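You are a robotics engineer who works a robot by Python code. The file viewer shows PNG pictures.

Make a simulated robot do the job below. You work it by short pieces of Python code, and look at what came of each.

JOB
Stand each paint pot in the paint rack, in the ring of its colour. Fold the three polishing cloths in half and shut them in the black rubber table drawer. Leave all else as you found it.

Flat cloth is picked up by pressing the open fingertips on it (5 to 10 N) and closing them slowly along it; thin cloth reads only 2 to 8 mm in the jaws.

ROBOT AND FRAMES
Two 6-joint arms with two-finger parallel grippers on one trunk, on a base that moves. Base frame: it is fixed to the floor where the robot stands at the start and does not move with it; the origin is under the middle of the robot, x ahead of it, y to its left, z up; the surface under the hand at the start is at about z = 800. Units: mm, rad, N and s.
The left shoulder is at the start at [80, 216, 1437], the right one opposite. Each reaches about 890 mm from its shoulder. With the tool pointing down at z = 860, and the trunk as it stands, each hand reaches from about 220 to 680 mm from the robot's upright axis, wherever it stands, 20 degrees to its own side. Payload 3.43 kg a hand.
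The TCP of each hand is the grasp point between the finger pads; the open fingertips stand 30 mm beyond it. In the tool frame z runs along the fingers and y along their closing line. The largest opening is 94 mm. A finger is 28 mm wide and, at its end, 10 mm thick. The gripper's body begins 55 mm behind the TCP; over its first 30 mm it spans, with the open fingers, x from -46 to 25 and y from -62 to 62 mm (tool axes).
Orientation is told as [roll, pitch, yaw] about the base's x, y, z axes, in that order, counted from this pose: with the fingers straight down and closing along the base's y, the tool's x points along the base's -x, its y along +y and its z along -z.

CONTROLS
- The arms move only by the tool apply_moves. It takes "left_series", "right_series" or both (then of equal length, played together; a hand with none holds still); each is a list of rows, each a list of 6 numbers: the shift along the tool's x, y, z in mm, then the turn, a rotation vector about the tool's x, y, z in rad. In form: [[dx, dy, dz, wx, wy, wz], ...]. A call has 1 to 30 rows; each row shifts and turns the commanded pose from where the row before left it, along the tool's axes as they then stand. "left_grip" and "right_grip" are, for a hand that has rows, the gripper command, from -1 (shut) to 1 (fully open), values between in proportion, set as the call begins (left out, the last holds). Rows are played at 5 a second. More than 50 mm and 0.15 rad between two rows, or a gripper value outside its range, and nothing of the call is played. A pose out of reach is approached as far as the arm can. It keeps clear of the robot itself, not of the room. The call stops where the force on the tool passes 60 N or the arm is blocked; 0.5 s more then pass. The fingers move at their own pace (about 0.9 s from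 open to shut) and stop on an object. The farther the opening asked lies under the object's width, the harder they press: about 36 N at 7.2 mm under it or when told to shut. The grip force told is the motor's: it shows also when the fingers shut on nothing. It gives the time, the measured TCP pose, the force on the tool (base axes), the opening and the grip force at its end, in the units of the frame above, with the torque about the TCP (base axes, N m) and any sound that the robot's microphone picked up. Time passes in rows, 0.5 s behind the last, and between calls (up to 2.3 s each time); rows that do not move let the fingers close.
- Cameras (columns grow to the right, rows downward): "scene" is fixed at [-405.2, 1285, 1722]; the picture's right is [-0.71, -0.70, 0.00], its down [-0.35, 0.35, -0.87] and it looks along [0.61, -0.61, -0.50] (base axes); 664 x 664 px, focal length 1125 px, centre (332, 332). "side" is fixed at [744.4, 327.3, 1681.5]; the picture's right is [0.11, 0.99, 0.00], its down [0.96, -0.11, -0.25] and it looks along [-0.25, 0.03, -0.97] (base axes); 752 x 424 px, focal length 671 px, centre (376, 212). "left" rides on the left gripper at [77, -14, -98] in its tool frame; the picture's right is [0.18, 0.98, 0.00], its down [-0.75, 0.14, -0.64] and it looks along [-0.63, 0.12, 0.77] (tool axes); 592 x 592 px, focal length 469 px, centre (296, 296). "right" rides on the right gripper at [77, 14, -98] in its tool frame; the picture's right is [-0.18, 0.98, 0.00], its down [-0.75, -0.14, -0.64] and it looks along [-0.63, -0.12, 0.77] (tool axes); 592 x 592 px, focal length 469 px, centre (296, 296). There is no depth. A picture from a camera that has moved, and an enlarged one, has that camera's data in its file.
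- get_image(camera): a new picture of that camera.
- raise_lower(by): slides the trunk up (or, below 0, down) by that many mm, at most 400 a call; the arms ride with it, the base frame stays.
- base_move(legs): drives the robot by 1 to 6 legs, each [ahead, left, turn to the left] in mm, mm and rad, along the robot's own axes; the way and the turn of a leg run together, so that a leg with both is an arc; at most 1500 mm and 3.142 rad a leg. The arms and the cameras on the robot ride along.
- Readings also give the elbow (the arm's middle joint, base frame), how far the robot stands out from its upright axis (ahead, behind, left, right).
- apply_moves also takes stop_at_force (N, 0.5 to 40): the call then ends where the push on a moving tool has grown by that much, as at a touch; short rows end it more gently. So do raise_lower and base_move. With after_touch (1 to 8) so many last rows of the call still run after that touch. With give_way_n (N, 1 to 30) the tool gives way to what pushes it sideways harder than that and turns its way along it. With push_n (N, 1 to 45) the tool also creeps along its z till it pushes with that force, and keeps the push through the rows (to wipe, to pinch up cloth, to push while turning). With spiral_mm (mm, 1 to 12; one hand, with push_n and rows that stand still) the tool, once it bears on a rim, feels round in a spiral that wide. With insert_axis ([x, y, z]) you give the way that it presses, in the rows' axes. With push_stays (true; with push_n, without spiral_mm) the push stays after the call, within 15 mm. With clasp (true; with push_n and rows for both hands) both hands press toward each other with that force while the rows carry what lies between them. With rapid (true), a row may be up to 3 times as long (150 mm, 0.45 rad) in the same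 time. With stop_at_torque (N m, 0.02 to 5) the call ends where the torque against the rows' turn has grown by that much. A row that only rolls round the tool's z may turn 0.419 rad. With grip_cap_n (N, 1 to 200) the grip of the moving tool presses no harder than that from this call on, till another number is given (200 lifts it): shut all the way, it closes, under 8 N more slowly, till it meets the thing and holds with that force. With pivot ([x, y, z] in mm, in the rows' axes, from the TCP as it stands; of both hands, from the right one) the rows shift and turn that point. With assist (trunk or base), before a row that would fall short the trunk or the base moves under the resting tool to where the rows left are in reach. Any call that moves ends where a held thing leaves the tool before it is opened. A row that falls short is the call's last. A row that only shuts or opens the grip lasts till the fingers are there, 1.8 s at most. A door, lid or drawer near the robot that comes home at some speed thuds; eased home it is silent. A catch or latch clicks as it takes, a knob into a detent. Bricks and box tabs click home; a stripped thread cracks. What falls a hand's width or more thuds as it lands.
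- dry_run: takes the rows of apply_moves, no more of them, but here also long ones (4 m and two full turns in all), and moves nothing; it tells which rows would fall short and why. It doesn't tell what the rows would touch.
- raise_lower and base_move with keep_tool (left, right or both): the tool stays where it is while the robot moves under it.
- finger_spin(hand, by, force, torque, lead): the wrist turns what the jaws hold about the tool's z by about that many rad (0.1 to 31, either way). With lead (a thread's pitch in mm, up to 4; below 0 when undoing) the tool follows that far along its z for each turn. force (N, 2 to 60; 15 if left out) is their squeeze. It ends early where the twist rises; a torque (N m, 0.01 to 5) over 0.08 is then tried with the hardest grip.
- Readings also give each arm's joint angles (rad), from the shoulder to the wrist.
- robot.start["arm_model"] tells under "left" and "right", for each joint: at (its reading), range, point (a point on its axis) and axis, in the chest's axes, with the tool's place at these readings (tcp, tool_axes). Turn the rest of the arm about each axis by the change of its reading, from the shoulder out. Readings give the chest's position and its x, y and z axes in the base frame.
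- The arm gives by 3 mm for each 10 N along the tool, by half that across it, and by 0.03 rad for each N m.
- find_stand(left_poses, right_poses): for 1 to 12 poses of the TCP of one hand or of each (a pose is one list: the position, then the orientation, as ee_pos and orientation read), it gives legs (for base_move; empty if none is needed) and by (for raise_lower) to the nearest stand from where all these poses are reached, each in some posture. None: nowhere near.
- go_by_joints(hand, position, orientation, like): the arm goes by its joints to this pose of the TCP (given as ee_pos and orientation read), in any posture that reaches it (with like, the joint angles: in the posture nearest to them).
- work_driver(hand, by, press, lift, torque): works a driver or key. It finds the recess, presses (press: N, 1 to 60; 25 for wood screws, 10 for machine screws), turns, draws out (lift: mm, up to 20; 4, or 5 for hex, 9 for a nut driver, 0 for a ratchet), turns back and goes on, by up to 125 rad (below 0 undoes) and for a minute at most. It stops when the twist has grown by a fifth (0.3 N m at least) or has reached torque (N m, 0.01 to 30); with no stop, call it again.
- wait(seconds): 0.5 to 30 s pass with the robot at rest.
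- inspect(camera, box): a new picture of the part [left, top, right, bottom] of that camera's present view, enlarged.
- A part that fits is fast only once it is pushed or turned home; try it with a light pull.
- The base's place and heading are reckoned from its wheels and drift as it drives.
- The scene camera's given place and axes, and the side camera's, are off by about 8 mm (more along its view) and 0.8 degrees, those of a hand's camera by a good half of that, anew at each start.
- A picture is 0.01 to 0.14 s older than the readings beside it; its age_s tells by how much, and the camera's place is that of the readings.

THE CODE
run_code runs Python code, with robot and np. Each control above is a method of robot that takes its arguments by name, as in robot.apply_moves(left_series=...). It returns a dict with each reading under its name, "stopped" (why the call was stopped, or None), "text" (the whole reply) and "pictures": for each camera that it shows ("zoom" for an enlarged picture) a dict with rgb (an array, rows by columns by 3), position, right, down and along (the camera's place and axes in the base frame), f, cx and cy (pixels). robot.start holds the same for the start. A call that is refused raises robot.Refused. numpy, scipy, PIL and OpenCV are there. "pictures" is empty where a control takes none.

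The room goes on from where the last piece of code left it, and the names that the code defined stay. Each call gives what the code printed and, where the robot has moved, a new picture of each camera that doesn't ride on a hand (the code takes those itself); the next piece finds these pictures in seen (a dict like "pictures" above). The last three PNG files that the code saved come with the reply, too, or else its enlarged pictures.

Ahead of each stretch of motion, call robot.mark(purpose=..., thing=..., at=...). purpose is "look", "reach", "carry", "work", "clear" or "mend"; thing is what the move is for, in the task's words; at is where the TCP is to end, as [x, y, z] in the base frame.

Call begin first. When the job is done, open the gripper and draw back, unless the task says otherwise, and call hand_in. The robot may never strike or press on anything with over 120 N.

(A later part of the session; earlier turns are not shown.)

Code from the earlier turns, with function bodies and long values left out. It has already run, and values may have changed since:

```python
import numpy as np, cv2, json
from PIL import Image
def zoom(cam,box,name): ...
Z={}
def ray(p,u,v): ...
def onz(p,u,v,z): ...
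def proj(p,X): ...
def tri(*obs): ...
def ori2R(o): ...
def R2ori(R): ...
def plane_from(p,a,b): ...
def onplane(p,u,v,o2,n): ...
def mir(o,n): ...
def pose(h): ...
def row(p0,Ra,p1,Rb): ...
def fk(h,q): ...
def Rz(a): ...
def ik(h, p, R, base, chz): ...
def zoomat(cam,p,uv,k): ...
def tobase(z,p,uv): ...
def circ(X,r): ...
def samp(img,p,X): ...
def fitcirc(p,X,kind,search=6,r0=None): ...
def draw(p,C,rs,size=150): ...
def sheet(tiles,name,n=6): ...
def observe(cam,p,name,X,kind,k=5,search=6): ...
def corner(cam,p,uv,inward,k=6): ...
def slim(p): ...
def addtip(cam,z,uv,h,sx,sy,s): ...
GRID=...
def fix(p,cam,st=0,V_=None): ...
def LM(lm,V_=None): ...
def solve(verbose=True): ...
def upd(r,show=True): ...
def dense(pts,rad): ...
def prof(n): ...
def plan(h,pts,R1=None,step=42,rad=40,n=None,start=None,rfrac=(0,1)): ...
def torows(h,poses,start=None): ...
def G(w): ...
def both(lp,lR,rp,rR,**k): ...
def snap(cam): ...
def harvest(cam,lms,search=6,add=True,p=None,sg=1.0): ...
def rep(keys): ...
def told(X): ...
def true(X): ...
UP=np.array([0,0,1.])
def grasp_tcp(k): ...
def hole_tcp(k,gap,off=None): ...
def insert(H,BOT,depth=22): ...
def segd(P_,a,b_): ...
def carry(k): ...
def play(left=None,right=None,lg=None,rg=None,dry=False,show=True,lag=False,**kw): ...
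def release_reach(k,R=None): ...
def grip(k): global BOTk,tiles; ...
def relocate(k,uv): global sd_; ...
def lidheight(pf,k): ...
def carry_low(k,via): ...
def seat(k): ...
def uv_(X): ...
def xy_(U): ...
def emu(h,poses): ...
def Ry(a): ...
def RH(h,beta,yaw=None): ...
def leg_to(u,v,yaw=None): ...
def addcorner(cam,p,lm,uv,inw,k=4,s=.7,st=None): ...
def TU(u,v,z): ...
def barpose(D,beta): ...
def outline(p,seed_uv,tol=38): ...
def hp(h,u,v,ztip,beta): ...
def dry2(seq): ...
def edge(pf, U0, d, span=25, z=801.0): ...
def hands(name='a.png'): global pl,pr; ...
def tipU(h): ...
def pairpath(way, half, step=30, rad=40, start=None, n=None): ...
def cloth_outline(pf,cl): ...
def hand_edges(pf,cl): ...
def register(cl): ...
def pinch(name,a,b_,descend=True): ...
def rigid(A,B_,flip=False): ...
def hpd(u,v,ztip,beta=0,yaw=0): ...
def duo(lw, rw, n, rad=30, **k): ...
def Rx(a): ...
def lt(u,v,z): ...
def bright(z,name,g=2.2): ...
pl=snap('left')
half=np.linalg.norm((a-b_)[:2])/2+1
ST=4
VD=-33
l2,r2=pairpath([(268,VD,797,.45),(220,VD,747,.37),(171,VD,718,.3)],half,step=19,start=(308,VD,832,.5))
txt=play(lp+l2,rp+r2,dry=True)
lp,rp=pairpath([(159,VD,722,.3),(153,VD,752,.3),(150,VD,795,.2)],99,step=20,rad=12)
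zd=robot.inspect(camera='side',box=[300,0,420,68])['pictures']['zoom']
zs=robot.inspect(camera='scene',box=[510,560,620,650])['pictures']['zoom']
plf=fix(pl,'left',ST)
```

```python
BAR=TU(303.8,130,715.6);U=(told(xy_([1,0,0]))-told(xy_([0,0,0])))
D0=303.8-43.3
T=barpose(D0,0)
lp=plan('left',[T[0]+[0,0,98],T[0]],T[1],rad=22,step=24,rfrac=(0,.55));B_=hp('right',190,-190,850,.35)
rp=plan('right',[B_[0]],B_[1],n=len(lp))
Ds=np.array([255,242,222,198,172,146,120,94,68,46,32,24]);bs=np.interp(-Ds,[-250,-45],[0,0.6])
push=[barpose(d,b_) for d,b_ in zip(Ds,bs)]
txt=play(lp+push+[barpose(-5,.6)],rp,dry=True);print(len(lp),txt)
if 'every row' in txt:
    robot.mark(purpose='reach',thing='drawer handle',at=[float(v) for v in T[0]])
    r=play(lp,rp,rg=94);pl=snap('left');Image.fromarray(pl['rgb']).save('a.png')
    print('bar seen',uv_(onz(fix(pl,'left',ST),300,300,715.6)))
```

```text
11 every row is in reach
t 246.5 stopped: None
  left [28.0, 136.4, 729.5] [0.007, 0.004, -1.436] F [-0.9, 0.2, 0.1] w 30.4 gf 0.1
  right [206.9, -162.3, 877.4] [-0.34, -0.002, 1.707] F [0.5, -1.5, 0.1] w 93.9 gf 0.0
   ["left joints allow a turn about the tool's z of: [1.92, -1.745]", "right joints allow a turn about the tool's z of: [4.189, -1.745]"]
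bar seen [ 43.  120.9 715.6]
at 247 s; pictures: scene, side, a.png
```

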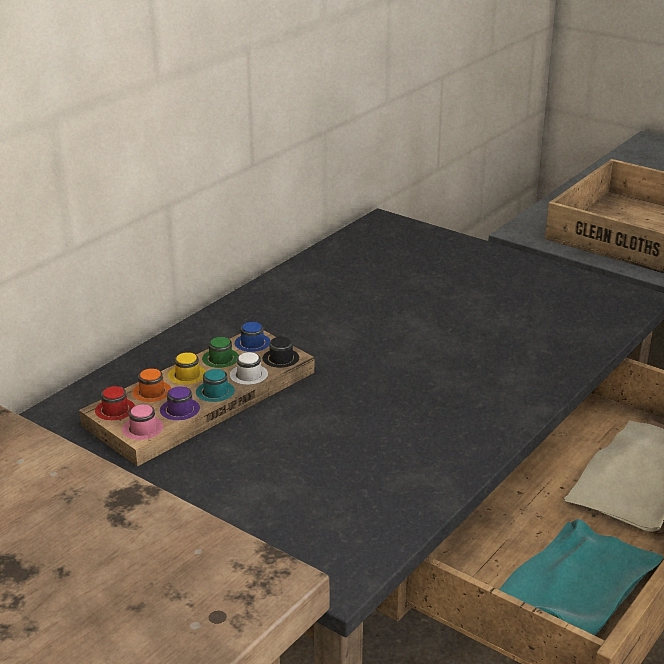

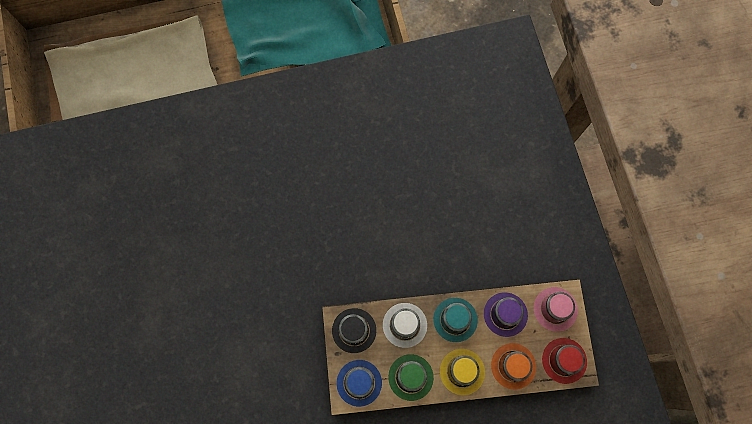

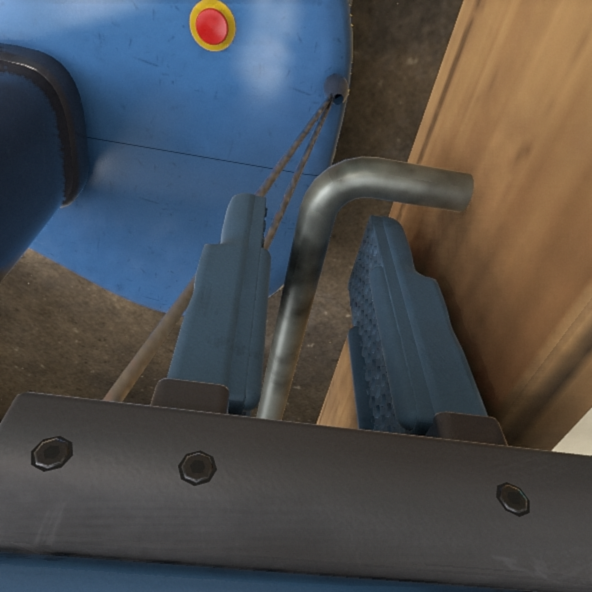

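```python
r=play([pose('left')],lg=2,show=False);print(r['left_grip_width'],r['left_finger_force'])
robot.mark(purpose='work',thing='drawer',at=[float(v) for v in barpose(0,.6)[0]])
r=play(push)
def baru(): pp,RR=pose('left');return uv_(true(pp+15*RR[:,2]))
print(baru())
if r['stopped'] is None:
    r=play([barpose(d,.6) for d in(19,14,9,5,1,-2,-5,-8,-11,-14,-17)],lag=True,stop_at_force=10);print(baru())
z=zoom('scene',[380,330,664,640],'a.png')
```

```text
9.9 23.5
t 250.7 stopped: None
  left [247.6, 167.9, 727.0] [0.585, -0.002, -1.426] F [-12.9, 5.5, -1.2] w 9.9 gf 22.8
  right [205.6, -161.8, 877.7] [-0.344, 0.0, 1.705] F [0.2, -1.2, 0.5] w 93.9 gf 0.0
   ["left joints allow a turn about the tool's z of: [1.571, -4.189]"]
[274.4 130.8 714.5]
t 253.3 stopped: stopped in row 11 (left hand): the force on the tool changed by as much as was asked; the commanded pose now lies on the row's line, as far along as the tool got
  left [277.0, 172.1, 726.9] [0.59, -0.004, -1.426] F [-4.4, 2.0, 2.8] w 9.9 gf 23.5
  right [206.6, -162.9, 877.4] [-0.344, -0.002, 1.705] F [0.4, -1.2, 0.0] w 93.9 gf 0.0
   ["left joints allow a turn about the tool's z of: [1.571, -4.189]", 'heard: thud', "stopped in row 11 (left hand): the force on the tool changed by as much as was asked; the commanded pose now lies on the row's line, as far along as the tool got"]
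[304.2 130.8 714.4]
a.png (664, 664, 3) {'position': array([-405.2, 1285. , 1722. ]), 'right': array([-0.7, -0.7,  0. ]), 'down': array([-0.4,  0.4, -0.9]), 'along': array([ 0.6, -0.6, -0.5]), 'f': 2408.8, 'cx': -47.1, 'cy': 4.3, 'age_s': 0.049}
at 253 s; pictures: scene, side, a.png
```

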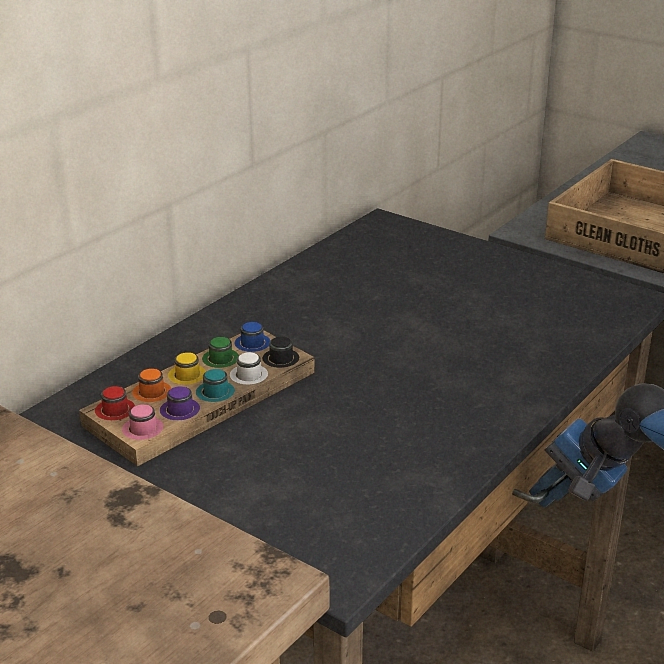

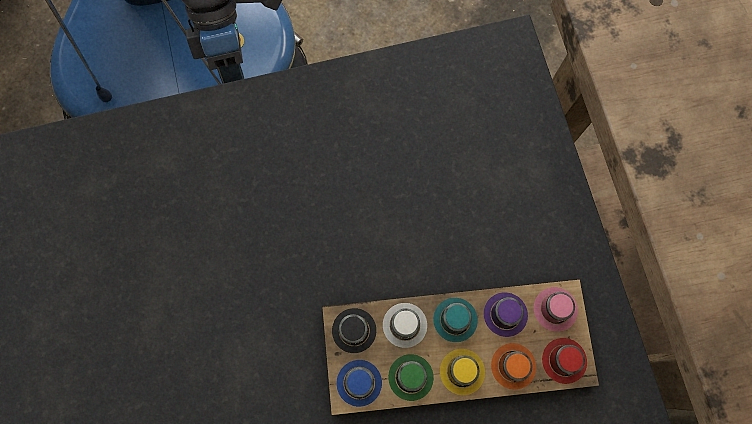

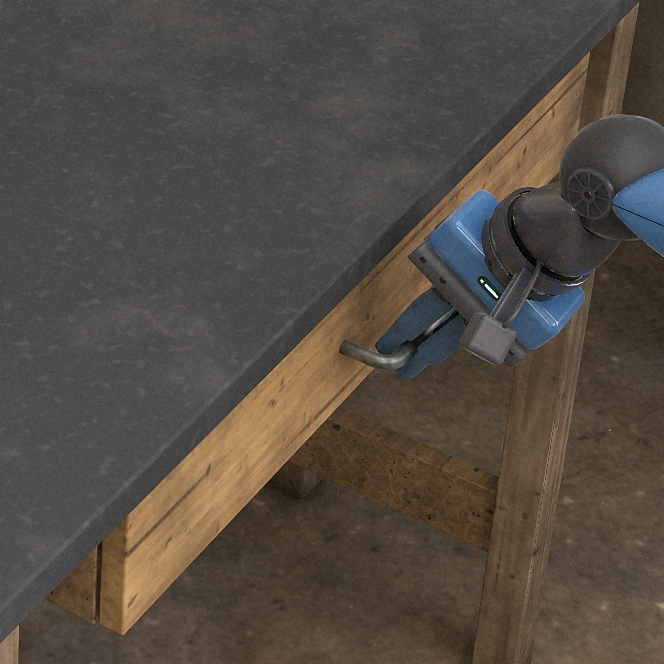

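```python
pp,RR=pose('left');E=hp('left',225,140,820,.5)
robot.mark(purpose='clear',thing='drawer handle',at=[float(v) for v in E[0]])
play([(pp,RR)]*2+plan('left',[pp-55*RR[:,2]],RR,n=3),lg=29,show=False)
pp,RR=pose('left')
r=play(plan('left',[pp-35*RR[:,2],E[0]],E[1],rad=20,step=30),lg=94)
z=zoom('scene',[380,330,664,640],'a.png');c2=zoom('side',[310,265,610,424],'b.png');b2=zoom('scene',[70,300,330,480],'c.png')
def shift(z0,z1,box):
    g=lambda q:cv2.cvtColor(q['rgb'],cv2.COLOR_RGB2GRAY)[box[1]:box[3],box[0]:box[2]].astype(np.float32)
    return np.round(cv2.phaseCorrelate(g(z0),g(z1))[0],2)
print('drawer corner shift px',shift(Z['sc_dr'],z,(60,540,220,660)),'handle',shift(Z['sc_dr'],z,(320,300,440,390)),'rack',shift(Z['sd_rack'],c2,(0,300,120,420)))
tiles=[];s12=snap('scene')
for k in GRID:
    zf=fix(zoomat('scene',s12,proj(fix(s12,'scene'),LM('h_'+k)+20*UP),6),'scene');X,rs,s=lidheight(zf,k);print(k,'lid z',round(X[2],1),end='; ')
```

```text
t 257.9 stopped: None
  left [191.3, 168.4, 846.3] [0.503, 0.003, -1.433] F [0.3, 1.3, -2.1] w 93.9 gf 0.1
  right [206.8, -162.4, 877.2] [-0.342, -0.002, 1.705] F [0.6, -1.2, -0.3] w 93.9 gf 0.0
   ["left joints allow a turn about the tool's z of: [1.571, -4.363]"]
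a.png (664, 664, 3) {'position': array([-405.2, 1285. , 1722. ]), 'right': array([-0.7, -0.7,  0. ]), 'down': array([-0.4,  0.4, -0.9]), 'along': array([ 0.6, -0.6, -0.5]), 'f': 2408.8, 'cx': -47.1, 'cy': 4.3, 'age_s': 0.103}
b.png (424, 752, 3) {'position': array([ 744.4,  327.3, 1681.5]), 'right': array([0.1, 1. , 0. ]), 'down': array([ 1. , -0.1, -0.3]), 'along': array([-0.3,  0. , -1. ]), 'f': 1682.3, 'cx': 165.4, 'cy': -107.4, 'age_s': 0.058}
c.png (664, 664, 3) {'position': array([-405.2, 1285. , 1722. ]), 'right': array([-0.7, -0.7,  0. ]), 'down': array([-0.4,  0.4, -0.9]), 'along': array([ 0.6, -0.6, -0.5]), 'f': 2872.0, 'cx': 669.1, 'cy': 183.9, 'age_s': 0.103}
drawer corner shift px [-0.   0.1] handle [ 0.1 -0.1] rack [-0.8  0.5]
black lid z 856.3; white lid z 855.5; teal lid z 855.4; purple lid z 855.2; pink lid z 855.4; blue lid z 855.0; green lid z 855.1; yellow lid z 855.1; orange lid z 856.0; red lid z 855.3;
at 258 s; pictures: scene, side, a.png, b.png, c.png
```

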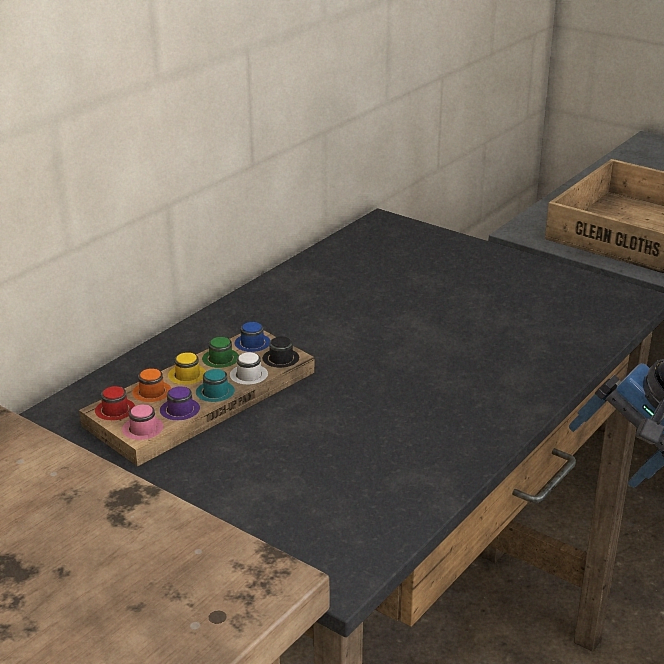

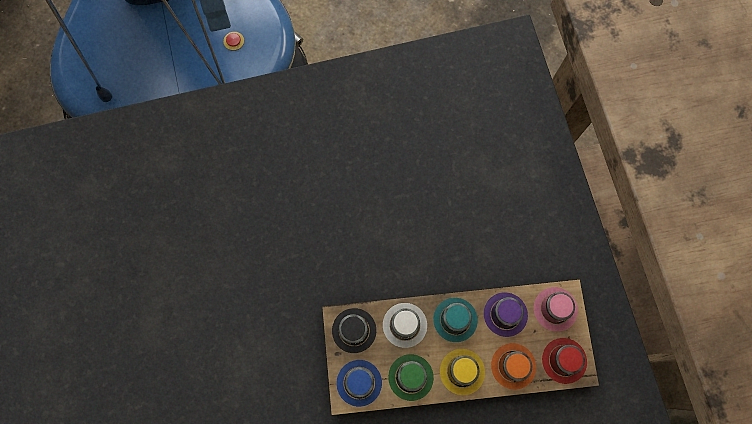

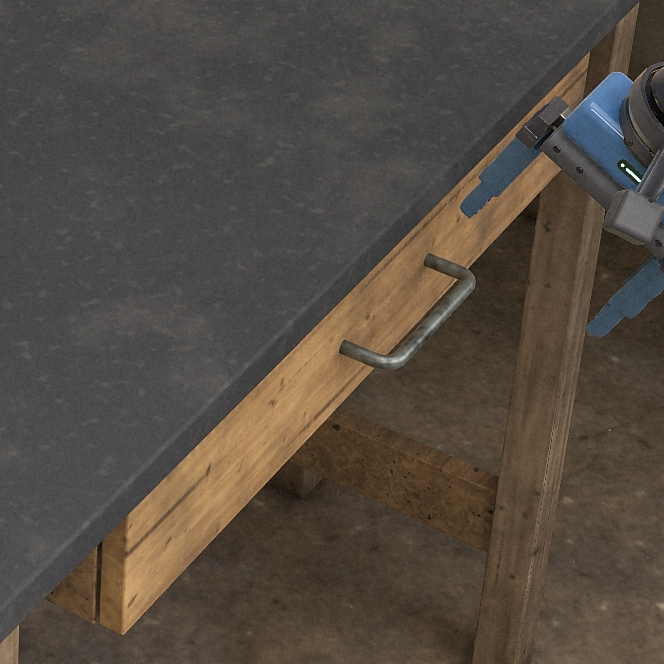

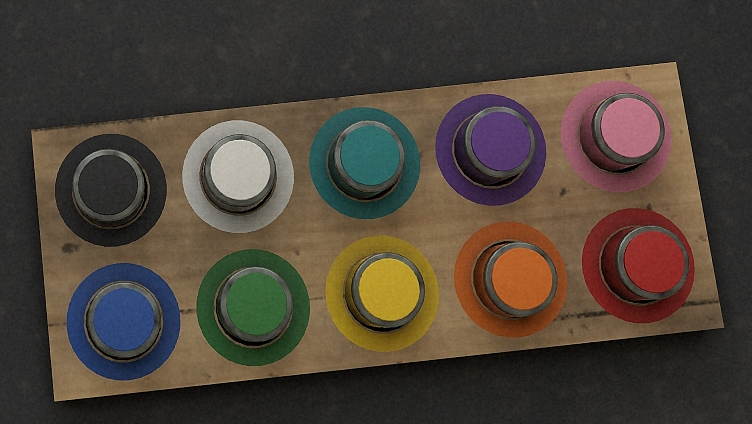

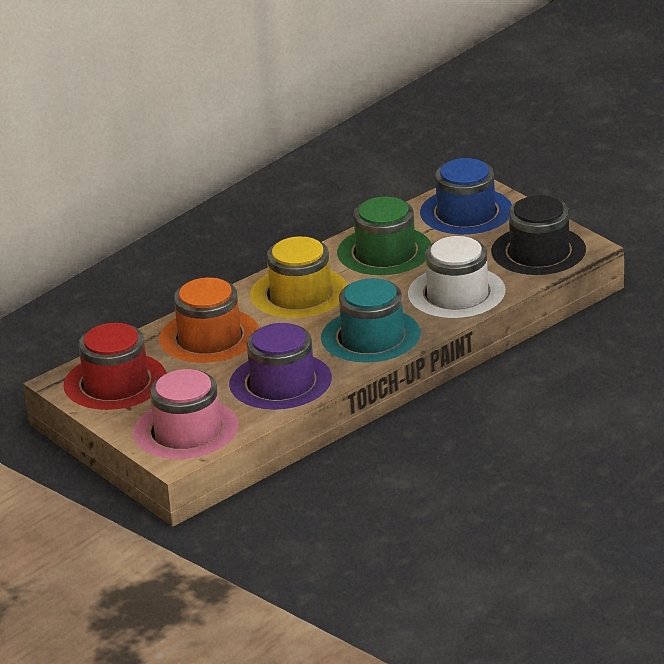

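Request:
hand_in()

```text
Handed in.
```

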